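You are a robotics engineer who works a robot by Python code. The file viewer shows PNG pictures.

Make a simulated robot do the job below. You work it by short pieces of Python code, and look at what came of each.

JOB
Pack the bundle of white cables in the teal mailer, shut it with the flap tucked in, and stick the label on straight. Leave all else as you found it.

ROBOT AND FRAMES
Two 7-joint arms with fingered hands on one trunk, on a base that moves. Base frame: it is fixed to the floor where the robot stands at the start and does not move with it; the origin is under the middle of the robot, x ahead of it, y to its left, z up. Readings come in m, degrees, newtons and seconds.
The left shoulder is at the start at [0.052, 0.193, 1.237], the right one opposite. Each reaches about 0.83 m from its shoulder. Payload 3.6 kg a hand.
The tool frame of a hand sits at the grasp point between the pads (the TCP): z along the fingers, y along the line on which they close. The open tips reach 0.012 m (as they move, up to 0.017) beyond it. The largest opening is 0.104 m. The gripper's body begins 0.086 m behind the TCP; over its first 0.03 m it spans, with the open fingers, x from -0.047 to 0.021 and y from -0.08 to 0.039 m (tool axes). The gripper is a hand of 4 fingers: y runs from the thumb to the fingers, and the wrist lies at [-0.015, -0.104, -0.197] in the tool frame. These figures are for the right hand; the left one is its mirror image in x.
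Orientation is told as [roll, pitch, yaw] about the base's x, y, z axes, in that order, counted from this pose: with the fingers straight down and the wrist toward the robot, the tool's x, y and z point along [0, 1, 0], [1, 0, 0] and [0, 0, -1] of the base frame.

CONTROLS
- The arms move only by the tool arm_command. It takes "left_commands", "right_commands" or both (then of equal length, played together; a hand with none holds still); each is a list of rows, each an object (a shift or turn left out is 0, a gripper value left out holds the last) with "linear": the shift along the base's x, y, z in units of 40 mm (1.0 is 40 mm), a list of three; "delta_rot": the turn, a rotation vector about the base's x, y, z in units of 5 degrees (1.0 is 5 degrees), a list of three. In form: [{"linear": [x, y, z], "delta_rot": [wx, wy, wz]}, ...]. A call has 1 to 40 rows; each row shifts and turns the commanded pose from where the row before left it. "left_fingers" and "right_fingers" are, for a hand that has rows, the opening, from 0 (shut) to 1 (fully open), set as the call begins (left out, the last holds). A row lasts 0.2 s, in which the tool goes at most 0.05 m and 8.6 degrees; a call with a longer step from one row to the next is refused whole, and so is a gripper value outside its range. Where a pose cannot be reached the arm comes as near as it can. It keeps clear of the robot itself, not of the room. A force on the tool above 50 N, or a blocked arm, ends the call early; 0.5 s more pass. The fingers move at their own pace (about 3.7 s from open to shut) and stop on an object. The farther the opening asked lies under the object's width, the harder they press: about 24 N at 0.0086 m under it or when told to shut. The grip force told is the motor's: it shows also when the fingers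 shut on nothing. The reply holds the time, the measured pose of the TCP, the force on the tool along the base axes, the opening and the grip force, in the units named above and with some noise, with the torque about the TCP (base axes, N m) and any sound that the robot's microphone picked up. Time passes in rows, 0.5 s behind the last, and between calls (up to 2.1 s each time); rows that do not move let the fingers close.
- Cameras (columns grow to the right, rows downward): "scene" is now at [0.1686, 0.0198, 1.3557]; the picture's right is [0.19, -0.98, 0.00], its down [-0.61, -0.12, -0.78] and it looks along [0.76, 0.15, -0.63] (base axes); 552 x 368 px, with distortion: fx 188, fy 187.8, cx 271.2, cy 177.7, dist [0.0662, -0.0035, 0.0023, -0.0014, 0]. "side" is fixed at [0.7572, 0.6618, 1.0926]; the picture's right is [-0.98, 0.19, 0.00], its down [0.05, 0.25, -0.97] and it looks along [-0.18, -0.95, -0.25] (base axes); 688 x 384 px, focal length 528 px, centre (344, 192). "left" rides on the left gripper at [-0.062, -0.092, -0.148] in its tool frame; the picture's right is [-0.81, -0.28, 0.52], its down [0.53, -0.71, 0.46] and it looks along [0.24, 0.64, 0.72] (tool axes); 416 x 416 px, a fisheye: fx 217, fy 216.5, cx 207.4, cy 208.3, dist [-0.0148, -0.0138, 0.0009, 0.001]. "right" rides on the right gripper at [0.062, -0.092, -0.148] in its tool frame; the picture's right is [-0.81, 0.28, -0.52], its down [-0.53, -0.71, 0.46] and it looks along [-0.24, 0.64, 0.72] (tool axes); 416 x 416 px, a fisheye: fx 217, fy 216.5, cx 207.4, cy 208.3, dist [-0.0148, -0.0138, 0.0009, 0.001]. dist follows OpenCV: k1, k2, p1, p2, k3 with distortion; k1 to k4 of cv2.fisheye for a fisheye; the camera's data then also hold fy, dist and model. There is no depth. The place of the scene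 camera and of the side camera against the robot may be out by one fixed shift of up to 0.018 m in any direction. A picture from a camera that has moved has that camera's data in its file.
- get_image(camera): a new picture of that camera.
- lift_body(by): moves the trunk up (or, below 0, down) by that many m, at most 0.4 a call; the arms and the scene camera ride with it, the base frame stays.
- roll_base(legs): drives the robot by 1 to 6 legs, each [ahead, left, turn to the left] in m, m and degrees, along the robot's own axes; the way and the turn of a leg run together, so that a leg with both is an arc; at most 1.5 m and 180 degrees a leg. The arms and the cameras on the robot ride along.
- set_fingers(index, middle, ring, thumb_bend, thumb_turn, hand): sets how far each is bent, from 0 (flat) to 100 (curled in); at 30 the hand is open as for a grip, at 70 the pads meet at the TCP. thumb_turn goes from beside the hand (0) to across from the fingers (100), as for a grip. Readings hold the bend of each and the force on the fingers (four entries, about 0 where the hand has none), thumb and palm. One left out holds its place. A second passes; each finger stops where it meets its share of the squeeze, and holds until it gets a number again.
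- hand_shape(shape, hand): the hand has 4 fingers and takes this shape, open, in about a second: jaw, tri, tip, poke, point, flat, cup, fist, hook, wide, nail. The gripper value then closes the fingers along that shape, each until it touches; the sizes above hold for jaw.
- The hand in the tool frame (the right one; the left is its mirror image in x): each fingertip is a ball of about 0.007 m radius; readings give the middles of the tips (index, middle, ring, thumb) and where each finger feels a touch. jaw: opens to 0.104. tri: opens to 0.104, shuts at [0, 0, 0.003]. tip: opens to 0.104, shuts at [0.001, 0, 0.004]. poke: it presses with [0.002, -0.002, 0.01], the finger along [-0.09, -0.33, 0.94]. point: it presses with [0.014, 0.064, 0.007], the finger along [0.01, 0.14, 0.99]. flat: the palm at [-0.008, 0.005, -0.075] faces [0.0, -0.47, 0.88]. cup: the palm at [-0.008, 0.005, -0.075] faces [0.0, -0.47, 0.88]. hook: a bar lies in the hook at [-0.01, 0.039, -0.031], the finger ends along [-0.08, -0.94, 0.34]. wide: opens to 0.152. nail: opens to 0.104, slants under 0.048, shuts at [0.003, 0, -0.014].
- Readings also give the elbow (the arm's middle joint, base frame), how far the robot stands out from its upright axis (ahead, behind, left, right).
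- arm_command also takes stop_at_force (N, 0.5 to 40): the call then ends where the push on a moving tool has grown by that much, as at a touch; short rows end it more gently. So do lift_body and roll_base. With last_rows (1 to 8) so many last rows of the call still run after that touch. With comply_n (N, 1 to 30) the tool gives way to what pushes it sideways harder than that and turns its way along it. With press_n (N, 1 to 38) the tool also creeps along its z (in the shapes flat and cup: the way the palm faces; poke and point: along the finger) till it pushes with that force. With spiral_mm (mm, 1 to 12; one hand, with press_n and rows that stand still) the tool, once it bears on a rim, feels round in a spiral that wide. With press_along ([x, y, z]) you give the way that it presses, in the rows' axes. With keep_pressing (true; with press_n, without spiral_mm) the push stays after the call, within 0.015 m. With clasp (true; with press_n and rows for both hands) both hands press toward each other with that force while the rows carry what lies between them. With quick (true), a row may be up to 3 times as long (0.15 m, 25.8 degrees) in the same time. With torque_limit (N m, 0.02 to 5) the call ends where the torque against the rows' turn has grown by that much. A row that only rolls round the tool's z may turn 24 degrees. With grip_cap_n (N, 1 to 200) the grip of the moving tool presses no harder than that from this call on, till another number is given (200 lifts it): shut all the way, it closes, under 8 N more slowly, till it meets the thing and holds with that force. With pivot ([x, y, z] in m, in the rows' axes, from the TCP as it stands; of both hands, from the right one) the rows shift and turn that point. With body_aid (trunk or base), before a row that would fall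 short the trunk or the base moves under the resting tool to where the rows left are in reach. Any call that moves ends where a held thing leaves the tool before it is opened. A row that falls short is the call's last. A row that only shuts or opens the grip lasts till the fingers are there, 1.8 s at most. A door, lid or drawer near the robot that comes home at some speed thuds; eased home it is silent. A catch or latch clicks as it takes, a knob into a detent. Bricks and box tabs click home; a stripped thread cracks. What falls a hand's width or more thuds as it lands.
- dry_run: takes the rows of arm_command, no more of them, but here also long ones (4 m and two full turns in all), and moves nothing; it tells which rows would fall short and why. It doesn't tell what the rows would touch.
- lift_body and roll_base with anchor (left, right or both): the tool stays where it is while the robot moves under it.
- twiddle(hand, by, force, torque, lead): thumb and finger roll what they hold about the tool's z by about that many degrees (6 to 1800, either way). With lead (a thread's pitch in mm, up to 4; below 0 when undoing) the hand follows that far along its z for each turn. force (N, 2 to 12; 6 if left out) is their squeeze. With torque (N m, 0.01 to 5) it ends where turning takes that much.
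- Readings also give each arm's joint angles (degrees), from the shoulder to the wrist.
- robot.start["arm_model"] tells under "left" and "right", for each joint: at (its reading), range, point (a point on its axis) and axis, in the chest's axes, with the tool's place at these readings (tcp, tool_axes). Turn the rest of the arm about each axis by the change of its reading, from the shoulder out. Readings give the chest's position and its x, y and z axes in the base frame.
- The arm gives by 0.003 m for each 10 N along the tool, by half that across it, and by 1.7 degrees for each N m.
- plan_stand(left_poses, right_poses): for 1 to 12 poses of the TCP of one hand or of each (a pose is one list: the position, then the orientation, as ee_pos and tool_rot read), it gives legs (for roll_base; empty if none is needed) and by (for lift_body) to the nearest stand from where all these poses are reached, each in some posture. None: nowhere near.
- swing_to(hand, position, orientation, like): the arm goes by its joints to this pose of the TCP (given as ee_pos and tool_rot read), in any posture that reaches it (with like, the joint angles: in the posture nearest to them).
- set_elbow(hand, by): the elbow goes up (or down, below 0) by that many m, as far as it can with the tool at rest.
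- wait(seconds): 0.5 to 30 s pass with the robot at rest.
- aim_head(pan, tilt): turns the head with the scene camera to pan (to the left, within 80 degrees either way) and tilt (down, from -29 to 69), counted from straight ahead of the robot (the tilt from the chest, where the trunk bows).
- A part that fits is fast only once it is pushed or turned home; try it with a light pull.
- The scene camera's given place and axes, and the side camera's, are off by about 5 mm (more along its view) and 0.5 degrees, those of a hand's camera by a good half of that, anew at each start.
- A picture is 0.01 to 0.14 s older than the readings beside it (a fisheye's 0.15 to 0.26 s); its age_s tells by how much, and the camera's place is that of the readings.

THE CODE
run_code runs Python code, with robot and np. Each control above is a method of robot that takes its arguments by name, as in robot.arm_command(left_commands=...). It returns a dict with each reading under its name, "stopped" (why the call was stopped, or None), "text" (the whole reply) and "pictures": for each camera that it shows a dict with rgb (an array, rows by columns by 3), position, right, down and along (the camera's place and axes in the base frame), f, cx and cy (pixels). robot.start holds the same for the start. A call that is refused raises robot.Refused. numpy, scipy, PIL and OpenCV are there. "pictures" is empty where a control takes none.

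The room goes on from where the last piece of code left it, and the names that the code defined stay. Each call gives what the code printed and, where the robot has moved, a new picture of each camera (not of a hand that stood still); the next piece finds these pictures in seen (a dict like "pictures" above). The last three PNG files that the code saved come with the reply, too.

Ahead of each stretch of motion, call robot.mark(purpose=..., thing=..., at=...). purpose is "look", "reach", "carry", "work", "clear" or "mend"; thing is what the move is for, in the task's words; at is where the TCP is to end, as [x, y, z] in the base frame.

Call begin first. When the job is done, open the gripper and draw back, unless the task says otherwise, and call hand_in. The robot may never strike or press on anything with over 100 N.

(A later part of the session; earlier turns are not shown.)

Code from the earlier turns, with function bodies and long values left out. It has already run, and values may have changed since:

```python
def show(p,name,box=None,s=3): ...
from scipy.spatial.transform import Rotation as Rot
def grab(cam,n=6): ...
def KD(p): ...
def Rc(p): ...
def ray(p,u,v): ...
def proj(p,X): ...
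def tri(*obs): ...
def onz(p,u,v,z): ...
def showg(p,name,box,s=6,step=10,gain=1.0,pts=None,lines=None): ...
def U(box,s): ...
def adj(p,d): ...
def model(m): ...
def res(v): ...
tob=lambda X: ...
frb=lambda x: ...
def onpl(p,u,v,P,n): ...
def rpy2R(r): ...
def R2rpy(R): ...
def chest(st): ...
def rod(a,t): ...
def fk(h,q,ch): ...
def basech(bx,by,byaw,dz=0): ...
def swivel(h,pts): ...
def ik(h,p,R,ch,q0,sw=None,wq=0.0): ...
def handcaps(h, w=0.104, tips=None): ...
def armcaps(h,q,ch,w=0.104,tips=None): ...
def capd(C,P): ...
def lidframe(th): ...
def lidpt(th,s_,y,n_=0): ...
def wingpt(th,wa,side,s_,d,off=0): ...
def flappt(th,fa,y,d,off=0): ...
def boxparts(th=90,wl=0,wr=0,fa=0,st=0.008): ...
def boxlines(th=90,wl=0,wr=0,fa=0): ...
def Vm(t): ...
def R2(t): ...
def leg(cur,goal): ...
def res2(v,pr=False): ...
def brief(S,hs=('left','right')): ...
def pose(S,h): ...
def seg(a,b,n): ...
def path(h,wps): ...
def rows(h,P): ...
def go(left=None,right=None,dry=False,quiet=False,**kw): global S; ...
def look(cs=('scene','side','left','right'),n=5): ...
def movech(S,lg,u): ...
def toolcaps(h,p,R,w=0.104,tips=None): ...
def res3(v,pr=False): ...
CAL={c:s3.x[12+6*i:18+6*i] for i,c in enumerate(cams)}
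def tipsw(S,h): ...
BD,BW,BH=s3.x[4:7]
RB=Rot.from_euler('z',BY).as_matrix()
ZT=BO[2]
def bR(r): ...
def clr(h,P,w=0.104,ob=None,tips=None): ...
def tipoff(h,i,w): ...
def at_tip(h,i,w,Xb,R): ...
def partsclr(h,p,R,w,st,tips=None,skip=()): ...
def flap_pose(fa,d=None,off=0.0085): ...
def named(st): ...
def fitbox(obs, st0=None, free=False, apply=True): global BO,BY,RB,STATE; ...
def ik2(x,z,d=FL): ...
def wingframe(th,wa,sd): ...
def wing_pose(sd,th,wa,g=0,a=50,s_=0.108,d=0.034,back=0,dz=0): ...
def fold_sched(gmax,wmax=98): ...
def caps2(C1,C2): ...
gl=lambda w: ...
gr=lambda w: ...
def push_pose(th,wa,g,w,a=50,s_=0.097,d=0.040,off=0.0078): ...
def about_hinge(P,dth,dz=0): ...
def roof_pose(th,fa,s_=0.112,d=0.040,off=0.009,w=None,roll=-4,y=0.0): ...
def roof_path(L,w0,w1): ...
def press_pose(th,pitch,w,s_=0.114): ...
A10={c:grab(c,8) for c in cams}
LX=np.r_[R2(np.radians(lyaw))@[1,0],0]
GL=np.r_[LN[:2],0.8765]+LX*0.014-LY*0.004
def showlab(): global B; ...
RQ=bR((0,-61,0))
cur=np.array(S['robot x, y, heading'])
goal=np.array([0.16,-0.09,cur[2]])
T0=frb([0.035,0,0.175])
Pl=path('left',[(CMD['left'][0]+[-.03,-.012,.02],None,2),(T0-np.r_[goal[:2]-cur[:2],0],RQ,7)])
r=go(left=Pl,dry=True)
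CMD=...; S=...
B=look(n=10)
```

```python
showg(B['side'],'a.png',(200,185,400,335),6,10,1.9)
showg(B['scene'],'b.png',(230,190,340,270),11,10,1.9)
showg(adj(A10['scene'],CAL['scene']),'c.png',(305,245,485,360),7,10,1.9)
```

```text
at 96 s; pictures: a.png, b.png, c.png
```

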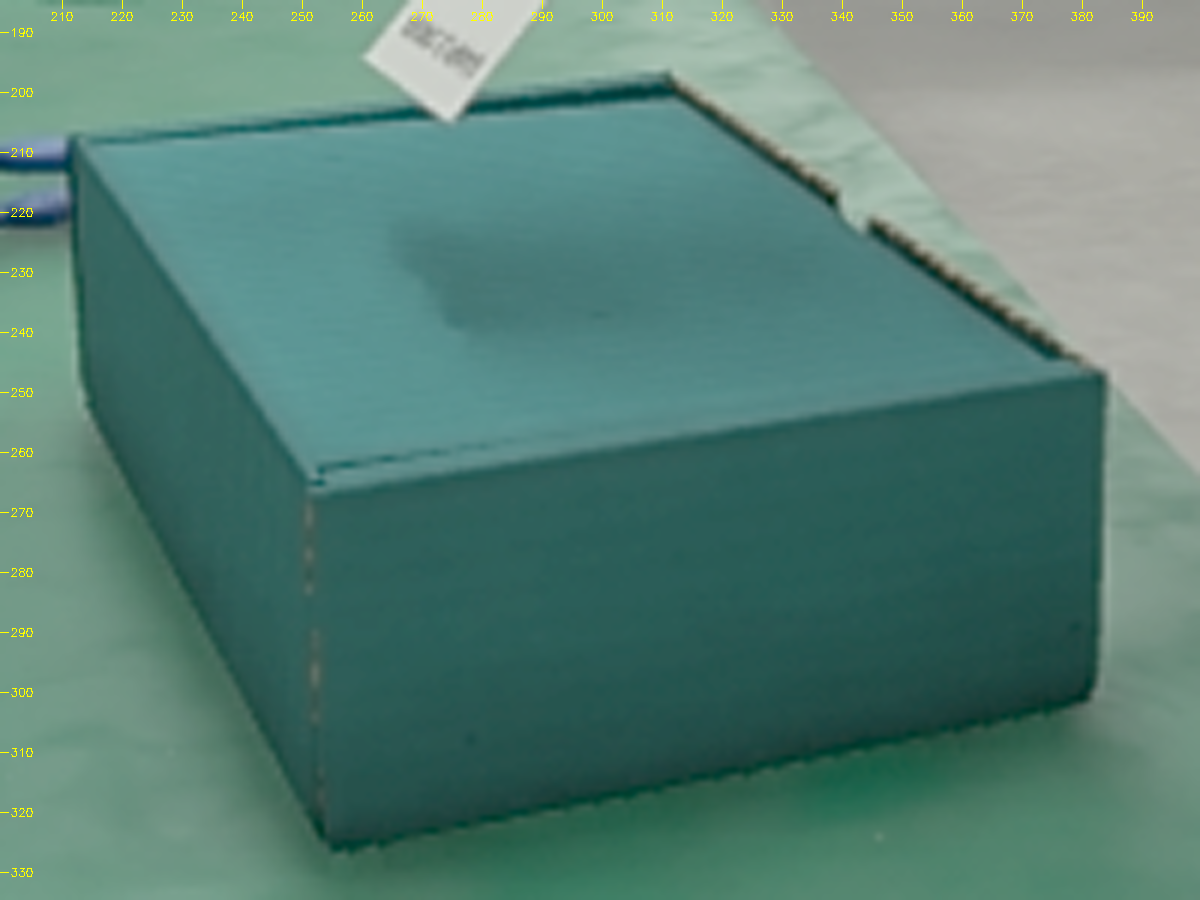

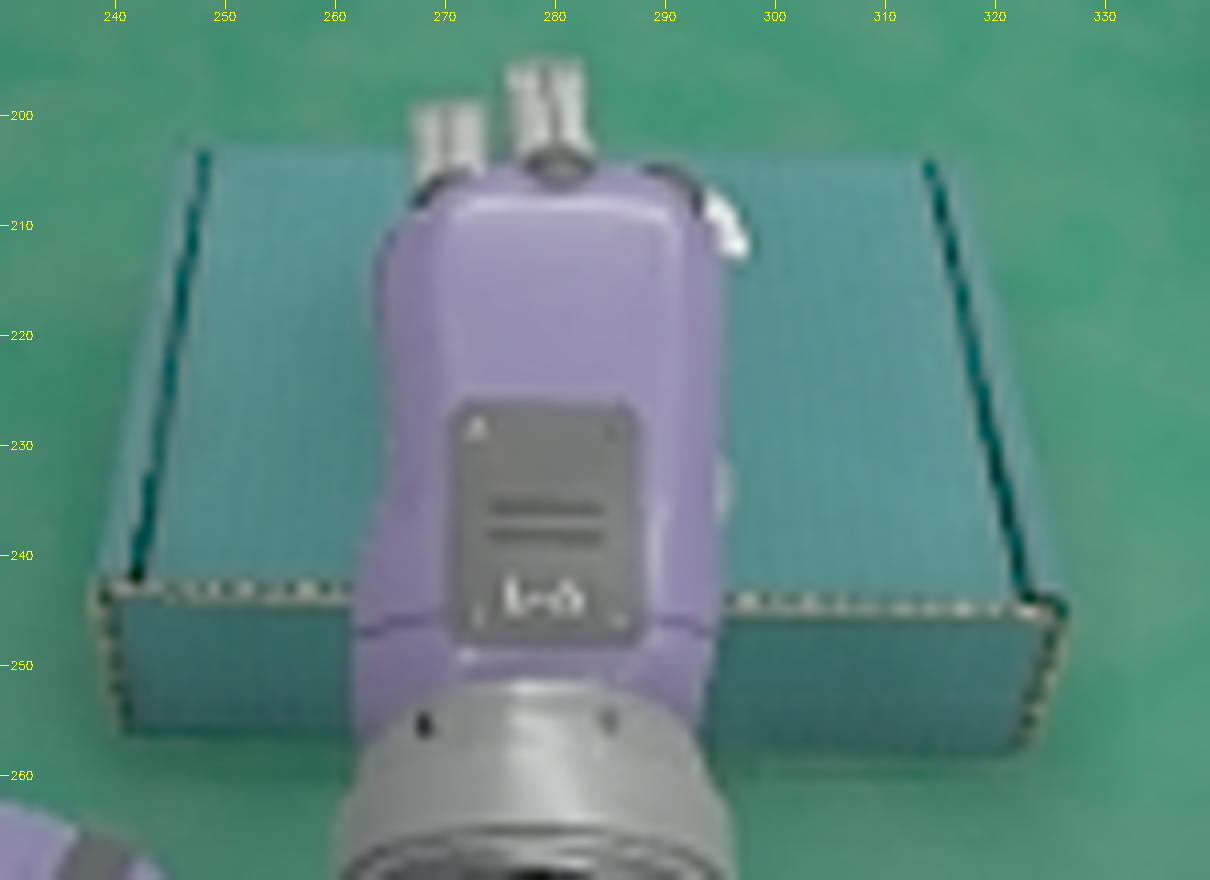

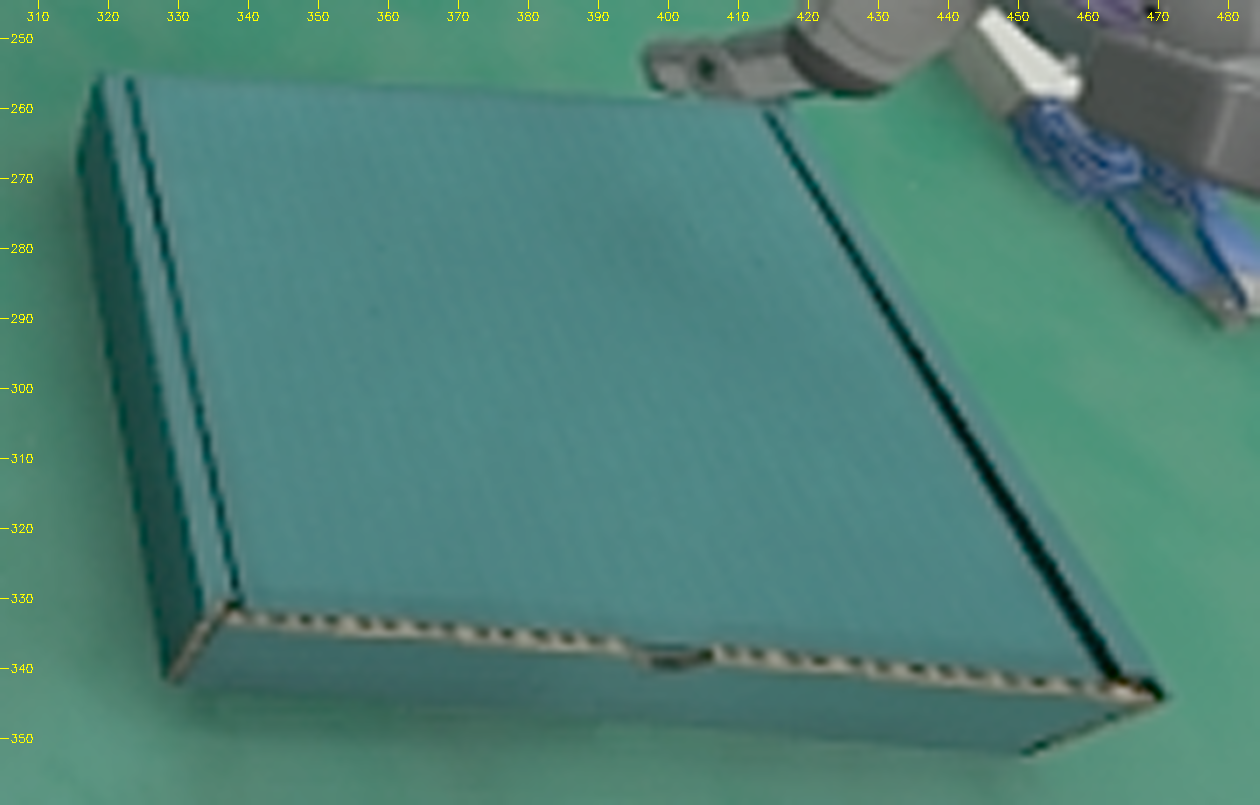

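```python
a,b,c=U((250,115),11),U((150,215),5),U((0,100),7);a2,sc,sc2=U((200,185),6),U((230,190),11),U((305,245),7)
v=fitbox([(B['side'],dict(FLT=a2(1107,374),FLB=a2(1094,699),BLB=a2(324,850),BLT=a2(305,492),FRT=a2(669,71),BRT=a2(67,136))),
 (B['left'],dict(FLT=b(42,863),FRT=b(1274,353),BRT=b(1002,197))),(B['scene'],dict(FLT=sc(92,588),FRT=sc(1070,612))),(B['right'],dict(FRT=c(697,930),FRB=c(712,1112),BRT=c(966,484))),
 (adj(A10['scene'],CAL['scene']),dict(FLT=sc2(210,620),FRT=sc2(1170,698),BLT=sc2(104,74)))],[0,91,91,90])
LP={}
LP['FR']=tri((B['side'],*a(113,875)),(B['left'],*b(660,315)),(B['right'],*c(549,358)))
LP['FL']=tri((B['side'],*a(277,1000)),(B['left'],*b(382,433)))
LP['NL']=tri((B['side'],*a(1045,358)),(B['right'],*c(48,216)))
LP['NR']=tri((B['left'],*b(449,62)),(B['scene'],*sc(750,258)))
for k,(X,e) in LP.items():print(k,tob(X),e)
p,R=pose(S,'left');print('tcp',tob(p),tob(CMD['left'][0]),tob(tipsw(S,'left')))
for e in(('FL','FR'),('NL','NR')):
    d=tob(LP[e[0]][0])-tob(LP[e[1]][0]);print(np.linalg.norm(d),'yaw',np.degrees(np.arctan2(-d[0],d[1])),'roll',np.degrees(np.arctan2(d[2],d[1])))
```

```text
FLT [-1.4 -0.9] FLB [-0.3 -1.8] BLB [ 0.  -1.6] BLT [ 0.5 -0.1] FRT [ 0.5 -0.1] BRT [ 0.4 -0.1] 
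FLT [ 0.8 -1.1] FRT [-2.5 -0.1] BRT [-1.5  0.5] 
FLT [1.9 0.6] FRT [1.1 0.5] 
FRT [-2.6 -2. ] FRB [-1.5 -1.9] BRT [-1.7 -2.6] 
FLT [1.7 0.1] FRT [1.4 0.9] BLT [ 1.2 -0.3] 
box [ 0.6311 -0.0233] yaw 12.6 lid,wl,wr,flap [-0. 91. 91. 90.] dz -0.0000 tilt [-0.  0.]
FR [ 0.1046 -0.0293  0.1043] [0.0011, 0.0012, 0.0016]
FL [0.1067 0.0473 0.1097] [0.0003, 0.0003]
NL [0.0137 0.0402 0.1728] [0.0002, 0.0002]
NR [ 0.019  -0.0312  0.1769] [0.0003, 0.0003]
tcp [0.0312 0.004  0.1752] [0.0312 0.004  0.1752] [[ 0.0355 -0.0019  0.1754]
 [ 0.0367  0.0141  0.1777]
 [ 0.0303  0.031   0.1773]
 [ 0.03    0.0031  0.1675]]
0.0768771117964794 yaw -1.5847481434453559 roll 4.072636720851113
0.07169902996572236 yaw 4.246877997920333 roll -3.2961296788551624
at 96 s; pictures: none, as the robot has not moved
```

```python
def labR(pitch,roll,yaw): return RB@Rot.from_euler('xz',[roll,yaw],degrees=True).as_matrix()@rpy2R((0,pitch,0))
yaw0=R2rpy(RB.T@CMD['left'][1]);print(yaw0)
LR,LYW=-3.0,yaw0[2]+1.0
RPIN=bR((3,0,55))
Pl=path('left',[(frb([0.049,-0.002,0.135]),labR(-70,LR,LYW),8),(None,None,1)])
Pr=path('right',[(frb([0.115,-0.075,0.135]),RPIN,9)])
ch=chest(S);ql,_=ik('left',*Pl[-1],ch,np.array(S['left_joint angles']));qr,_=ik('right',*Pr[-1],ch,np.array(S['right_joint angles']))
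OB=np.vstack(list(boxparts(0,91,91,90,st=.005).values()))
cc=caps2(armcaps('left',ql,ch,0),armcaps('right',qr,ch,0));print(cc,capd(armcaps('left',ql,ch,0),OB),ql,qr)
r=go(left=Pl,right=Pr,dry=True)
if 'every row is in reach' in r['text'] and cc[0]>.02:
    robot.mark(purpose='carry',thing='label',at=frb([0.04,0,0.09]).tolist())
    go(left=Pl,right=Pr,right_fingers=0.04)
    def showlay(sb=(235,130,385,265),lb=(150,200,400,400),rb=(20,120,300,400)):
        global B
        B=look(n=10);showg(B['side'],'a.png',sb,8,10,1.5);showg(B['left'],'b.png',lb,5,10,1.9);showg(B['right'],'c.png',rb,4,20,1.5)
    showlay()
```

```text
[  0.     -61.       0.4612]
(0.0656, 'ft', 'f') (0.0475, 't') [ 63.4412  21.1539 -96.5672  93.7523 -63.151  -99.5606 108.4801] [ 82.4447  17.6807 -53.7383  63.7521  74.7348 -68.4154 -31.7751]
every row is in reach
t 98.2 stopped None base [0.1625, -0.0827, 3.3]
left p [0.6802, -0.0124, 0.9366] r [-8.8, -69.4, 21.9] F [-0.5, 0.2, 0.6] w 0.0 g 8.4 ff [5.4, 2.3, 0.0, 0.1, 7.8, 0.0] q [62.4, 21.6, -95.0, 94.2, -64.0, -98.1, 107.9] sw 68
right p [0.7613, -0.0685, 0.9357] r [3.4, 0.1, 67.8] F [1.0, -0.5, 0.4] w 0.0041 g 0.2 ff [0.1, 0.0, 0.1, 0.0, 0.1, 0.0] q [87.3, 19.7, -63.8, 62.4, 83.2, -63.3, -31.5] sw 64
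  > left_touch: [[-0.0042, -0.002, 0.0039], [0.012, 0.0005, 0.0035], -, [-0.0009, -0.0019, 0.0036]]
  > left joints allow a turn about the tool's z of: [290.0, -120.0]
  > right joints allow a turn about the tool's z of: [140.0, -30.0]
  > stops so far: 1
at 98 s; pictures: scene, right, left, side, a.png, b.png, c.png
```

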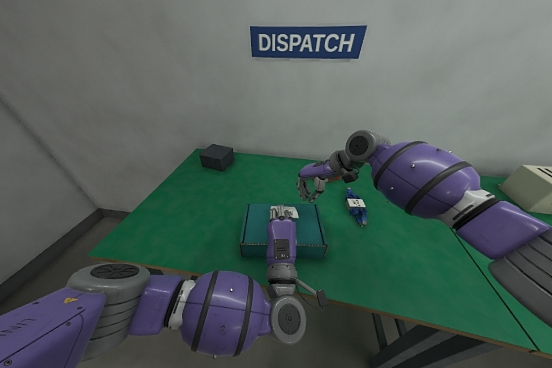

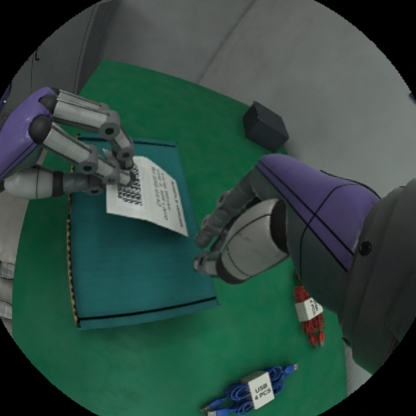

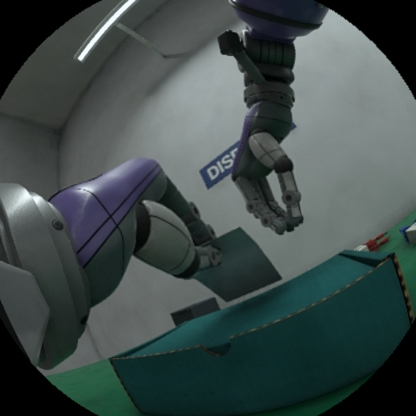

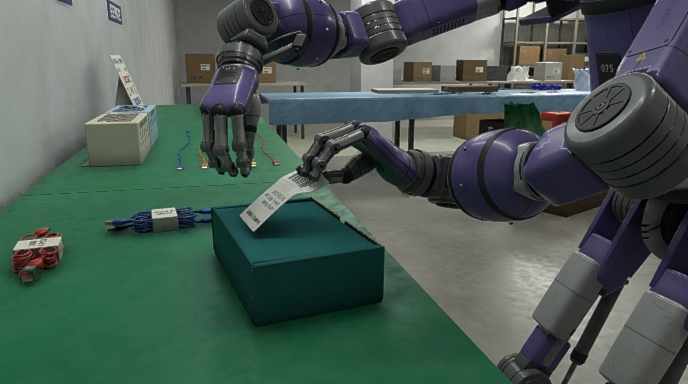

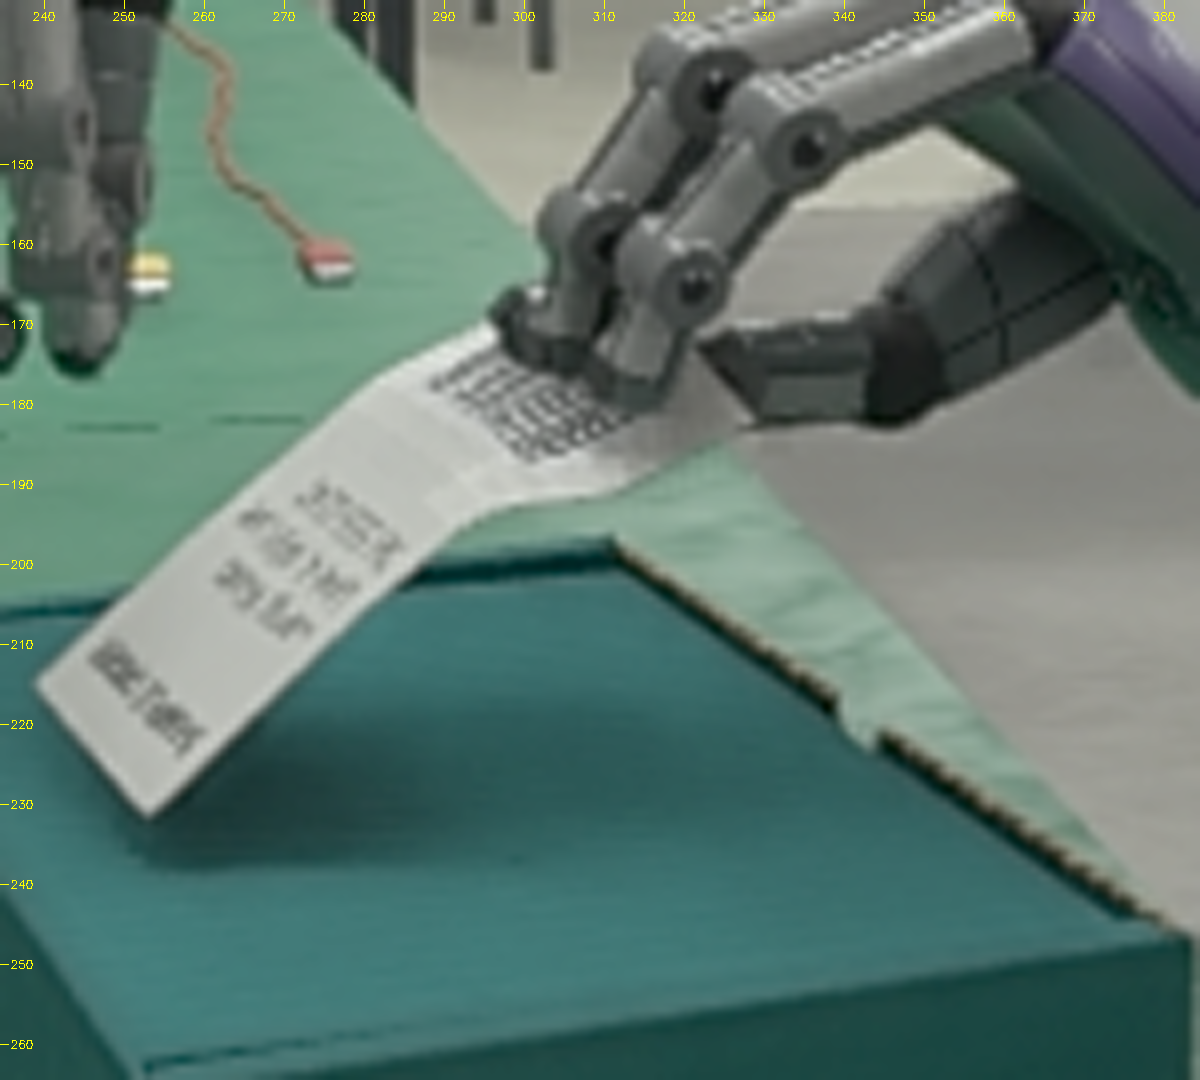

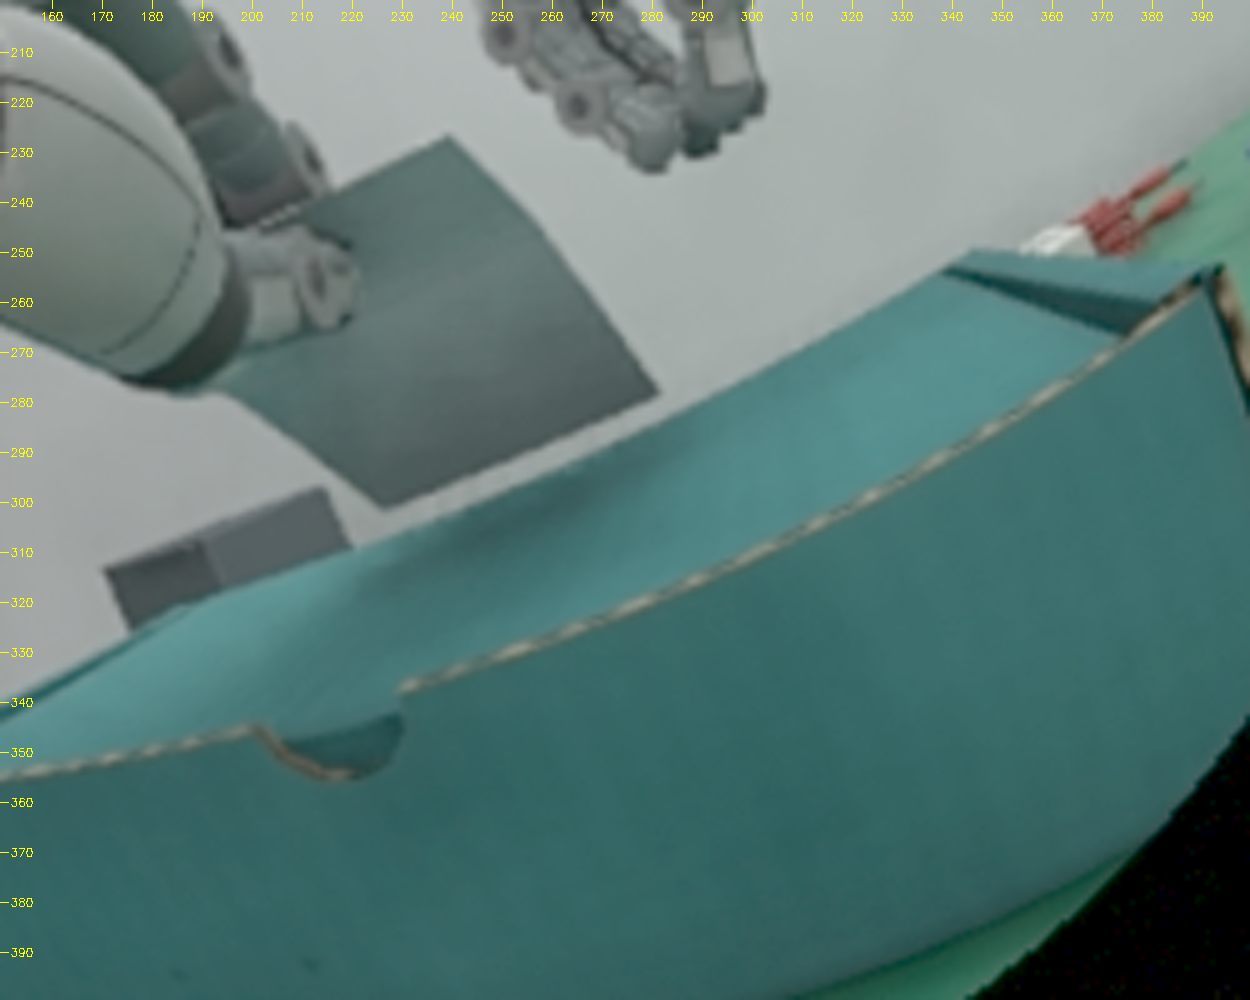

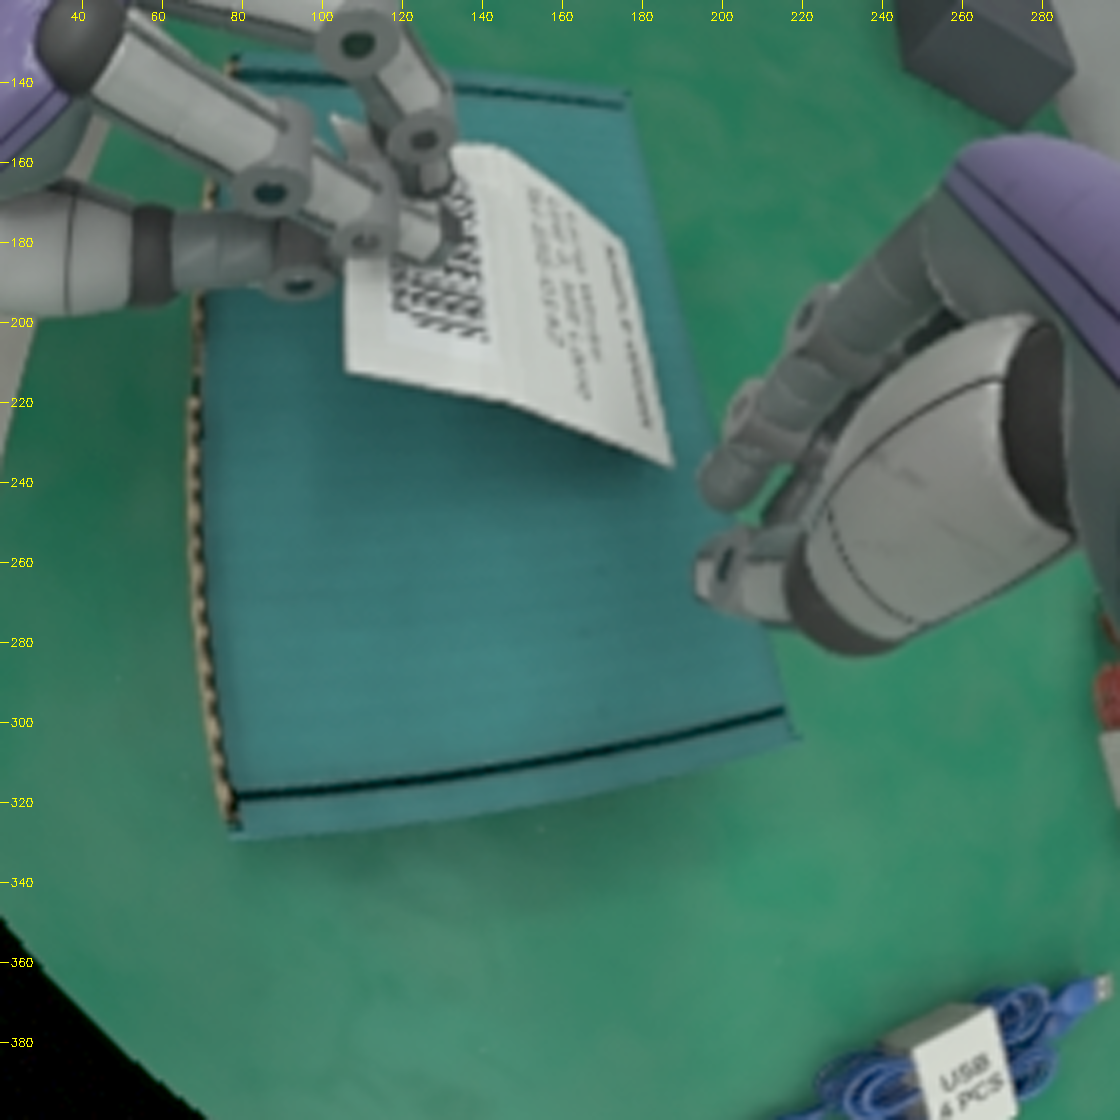

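```python
a,b,c=U((235,130),8),U((150,200),5),U((20,120),4)
LP=dict(FR=tri((B['side'],*a(33,684)),(B['left'],*b(662,393)),(B['right'],*c(676,469))),FL=tri((B['side'],*a(149,821)),(B['left'],*b(385,511)),(B['right'],*c(623,241))),
 NR=tri((B['left'],*b(449,133)),(B['right'],*c(346,371))),NL=tri((B['side'],*a(758,426)),(B['right'],*c(331,113))),HR=tri((B['left'],*b(533,216)),(B['right'],*c(507,402)),(B['side'],*a(372,378))))
for k,(X,e) in LP.items():print(k,tob(X),e)
d=tob(LP['FL'][0])-tob(LP['FR'][0]);print(np.linalg.norm(d),'yaw',np.degrees(np.arctan2(-d[0],d[1])),'roll',np.degrees(np.arctan2(d[2],d[1])))
q={k:tob(onz(B['right'],*c(*v),ZT+BH)) for k,v in dict(BL=(631,92),BR=(803,741),FR=(228,840),FL=(228,54)).items()};print(q)
for e in(('BL','BR'),('FL','FR')):
    d=q[e[0]]-q[e[1]];print(np.degrees(np.arctan2(-d[0],d[1])))
print('tcp',tob(pose(S,'left')[0]),tob(CMD['left'][0]))
```

```text
FR [ 0.1344 -0.037   0.0769] [0.0016, 0.002, 0.0026]
FL [0.134  0.0401 0.0777] [0.0016, 0.0007, 0.0018]
NR [ 0.0389 -0.0369  0.1356] [0.001, 0.001]
NL [0.0347 0.037  0.1281] [0.0018, 0.0018]
HR [ 0.074  -0.0374  0.1229] [0.0015, 0.0016, 0.0014]
0.07717027201060378 yaw 0.28288613546183694 roll 0.6006846900427611
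{'BL': array([0.1589, 0.1224, 0.0684]), 'BR': array([ 0.1586, -0.1225,  0.0684]), 'FR': array([ 0.0017, -0.1227,  0.0684]), 'FL': array([0.0016, 0.1209, 0.0684])}
-0.05889961301221296
0.02961022419241605
tcp [ 0.0503 -0.0001  0.1352] [ 0.049 -0.002  0.135]
at 98 s; pictures: none, as the robot has not moved
```

```python
def lay(beta,pitch,far=(0.1355,0.0685)):
    b_,t=np.radians(beta),np.radians(90+pitch)
    return frb([far[0]-.076*np.cos(b_)-.0235*np.cos(t)-.002,-0.003,far[1]+.076*np.sin(b_)+.0235*np.sin(t)+.0043]),labR(pitch,LR-0.4,LYW-0.2)
Pl=[lay(37,-70,(0.135,0.073)),lay(37,-70)]+[lay(be,p) for be,p in zip([33,28,23,18,13,9,6],[-70,-69,-67,-64,-61,-59,-58])]
print(clr('left',Pl,0,OB),tob(Pl[-1][0]))
go(left=Pl,stop_at_force=4);showlay(sb=(225,150,395,275))
```

```text
[(0.0435, 't'), (0.039, 't'), (0.0347, 't'), (0.0297, 't'), (0.0252, 't'), (0.0211, 't'), (0.0161, 'tt'), (0.0116, 'tt'), (0.008, 'tt')] [ 0.038  -0.003   0.0932]
t 101.1 stopped None base [0.1626, -0.0827, 3.4]
left p [0.6695, -0.0157, 0.8961] r [-6.6, -57.7, 19.6] F [0.0, 1.0, -0.4] w 0.0 g 8.0 ff [5.6, 1.9, 0.1, 0.0, 7.8, 0.1] q [60.2, 22.3, -93.3, 97.1, -54.9, -95.1, 107.1] sw 64
  > left_touch: [[-0.0061, -0.0021, 0.0036], [0.0116, -0.0014, 0.0017], -, [-0.0007, -0.0025, 0.0028]]
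  > left joints allow a turn about the tool's z of: [320.0, -130.0]
  > stops so far: 1
at 101 s; pictures: scene, left, side, a.png, b.png, c.png
```

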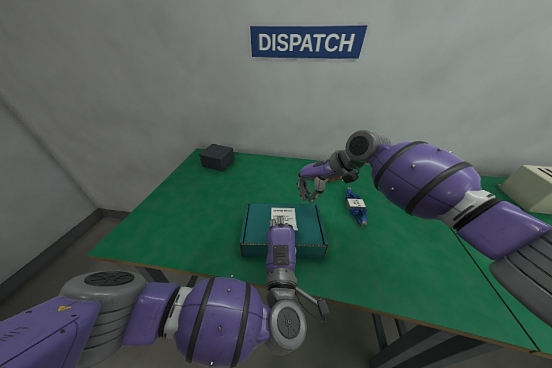

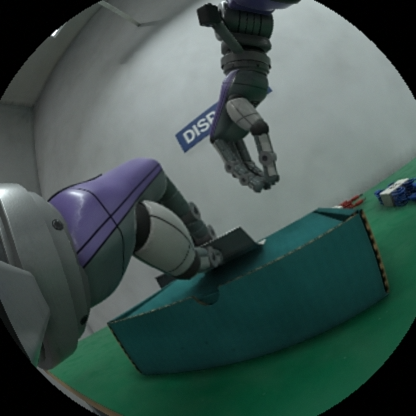

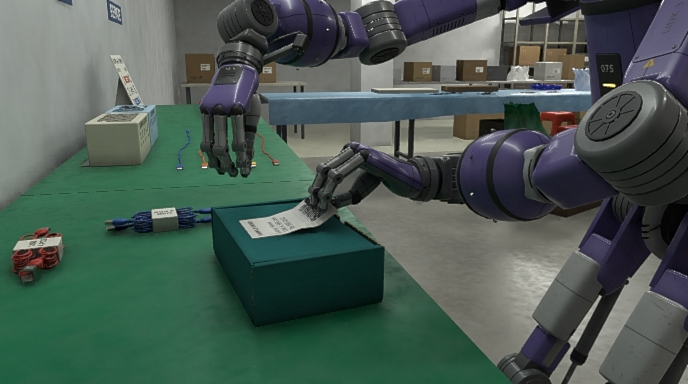

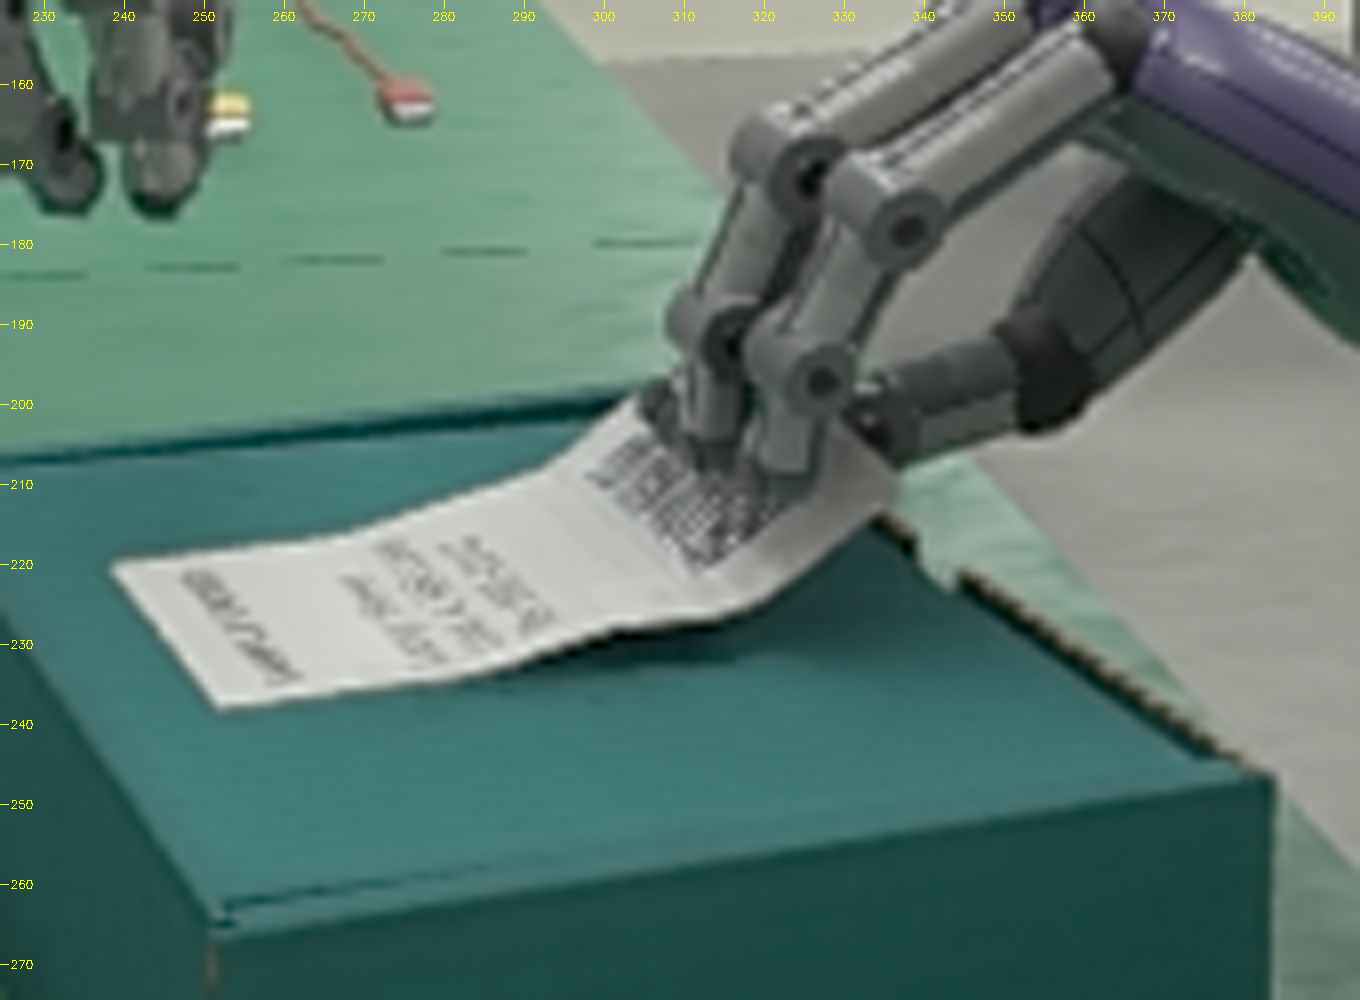

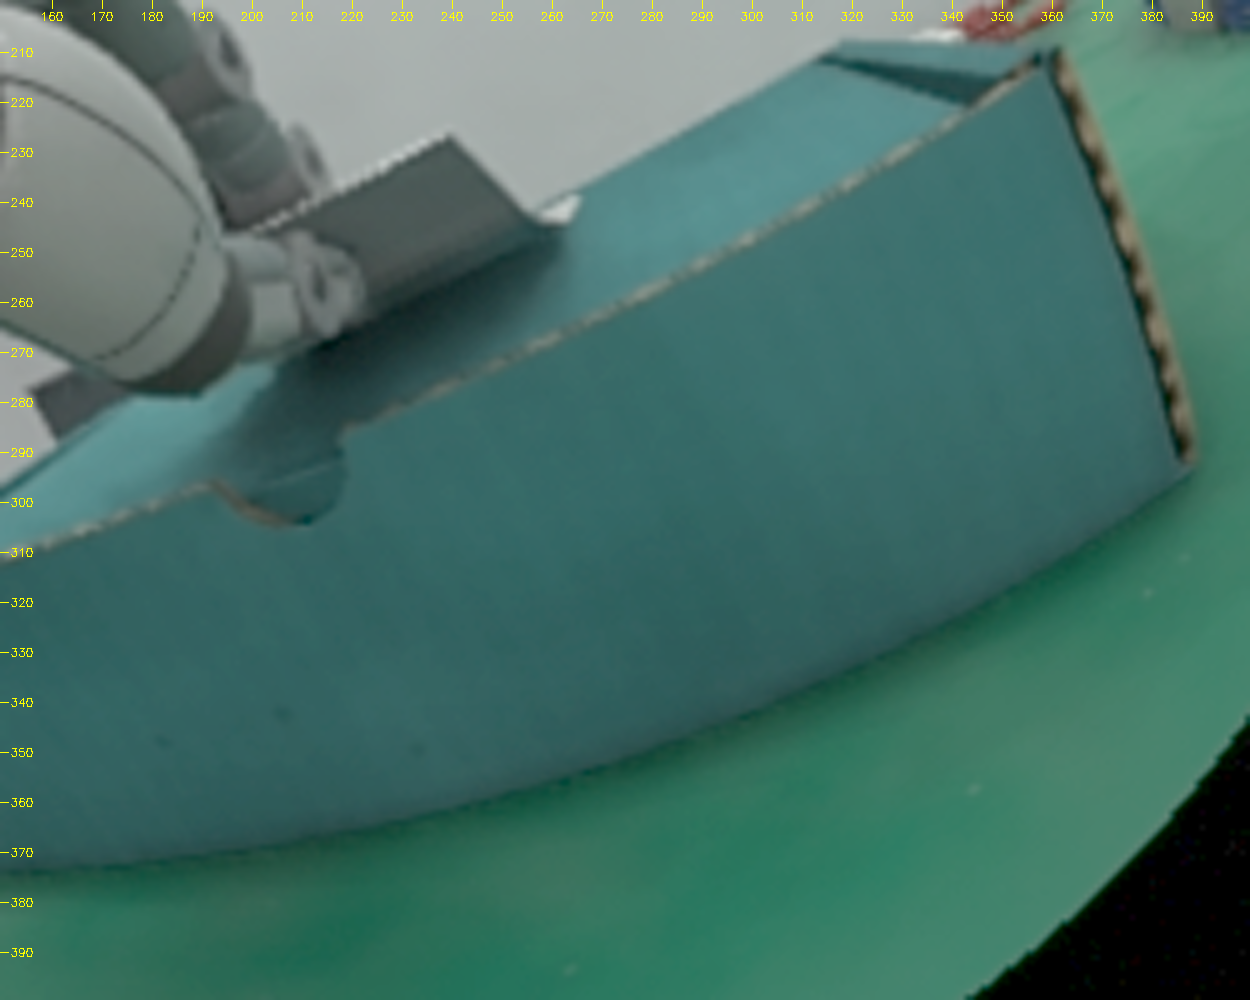

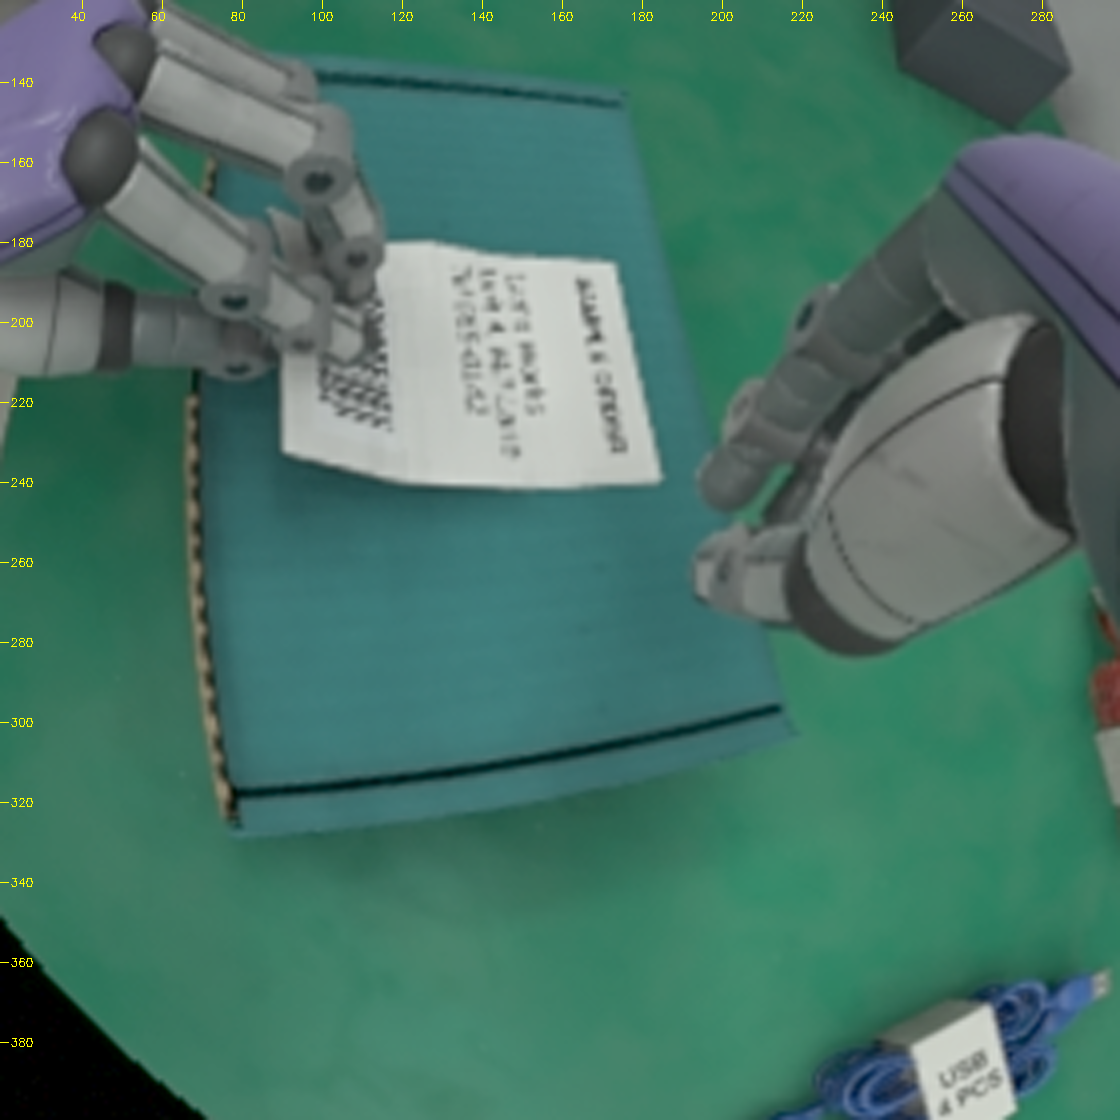

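```python
import inspect
brief(S)
print(S['text'])
```

```text
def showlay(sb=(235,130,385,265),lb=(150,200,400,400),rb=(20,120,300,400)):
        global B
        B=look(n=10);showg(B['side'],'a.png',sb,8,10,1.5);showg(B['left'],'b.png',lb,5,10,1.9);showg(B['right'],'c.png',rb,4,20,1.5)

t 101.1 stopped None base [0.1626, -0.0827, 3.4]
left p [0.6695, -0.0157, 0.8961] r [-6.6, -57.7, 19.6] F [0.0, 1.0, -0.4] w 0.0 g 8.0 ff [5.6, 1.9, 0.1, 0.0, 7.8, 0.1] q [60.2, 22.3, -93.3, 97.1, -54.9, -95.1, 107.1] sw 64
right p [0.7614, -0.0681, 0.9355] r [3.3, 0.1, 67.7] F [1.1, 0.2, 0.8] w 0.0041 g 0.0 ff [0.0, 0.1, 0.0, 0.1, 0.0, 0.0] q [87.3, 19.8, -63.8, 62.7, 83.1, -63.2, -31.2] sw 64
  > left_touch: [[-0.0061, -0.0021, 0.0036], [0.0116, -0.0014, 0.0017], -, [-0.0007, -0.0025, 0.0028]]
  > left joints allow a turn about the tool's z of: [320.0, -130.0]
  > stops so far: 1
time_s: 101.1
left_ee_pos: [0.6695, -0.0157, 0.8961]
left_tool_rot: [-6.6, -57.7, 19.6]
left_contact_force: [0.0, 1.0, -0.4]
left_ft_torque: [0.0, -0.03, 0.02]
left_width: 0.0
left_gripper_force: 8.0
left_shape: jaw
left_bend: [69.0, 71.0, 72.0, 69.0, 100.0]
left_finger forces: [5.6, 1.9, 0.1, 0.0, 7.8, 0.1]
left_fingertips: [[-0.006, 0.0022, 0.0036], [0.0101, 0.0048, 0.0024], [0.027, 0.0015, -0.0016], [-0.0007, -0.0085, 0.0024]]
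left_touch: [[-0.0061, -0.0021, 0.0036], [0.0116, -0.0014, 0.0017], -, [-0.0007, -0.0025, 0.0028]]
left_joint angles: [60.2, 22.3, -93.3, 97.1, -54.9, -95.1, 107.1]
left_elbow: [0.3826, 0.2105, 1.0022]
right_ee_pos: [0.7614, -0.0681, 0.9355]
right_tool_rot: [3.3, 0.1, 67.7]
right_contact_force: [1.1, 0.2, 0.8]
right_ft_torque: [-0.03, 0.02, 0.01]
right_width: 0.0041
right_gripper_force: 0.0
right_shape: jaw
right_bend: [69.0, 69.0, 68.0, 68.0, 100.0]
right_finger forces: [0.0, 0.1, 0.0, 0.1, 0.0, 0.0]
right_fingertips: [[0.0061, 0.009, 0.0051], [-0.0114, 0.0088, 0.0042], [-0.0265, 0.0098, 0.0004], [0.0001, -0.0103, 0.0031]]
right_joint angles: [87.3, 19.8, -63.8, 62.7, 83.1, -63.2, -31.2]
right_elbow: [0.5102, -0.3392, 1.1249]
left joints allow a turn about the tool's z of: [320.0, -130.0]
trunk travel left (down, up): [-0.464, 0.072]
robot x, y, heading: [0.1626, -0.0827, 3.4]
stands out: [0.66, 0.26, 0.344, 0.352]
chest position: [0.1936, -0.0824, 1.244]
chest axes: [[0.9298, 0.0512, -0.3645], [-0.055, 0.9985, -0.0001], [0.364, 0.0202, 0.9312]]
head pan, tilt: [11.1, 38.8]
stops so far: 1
at 101 s; pictures: none, as the robot has not moved
```

```python
showlay(sb=(225,150,395,275))
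u=U((225,150),8);z=ZT+BH
print([tob(onz(B['side'],*u(*p),z)).round(4) for p in [(110,565),(219,711)]])
u=U((20,120),4)
print([tob(onz(B['right'],*u(*p),z)).round(4) for p in [(615,262),(664,481),(626,90),(799,737),(228,838)]])
```

```text
[array([ 0.1325, -0.0434,  0.0684]), array([0.1332, 0.0354, 0.0684])]
[array([0.1356, 0.0405, 0.0684]), array([ 0.1351, -0.0367,  0.0684]), array([0.156 , 0.1249, 0.0684]), array([ 0.1564, -0.1183,  0.0684]), array([ 0.0011, -0.1192,  0.0684])]
at 101 s; pictures: a.png, b.png, c.png
```

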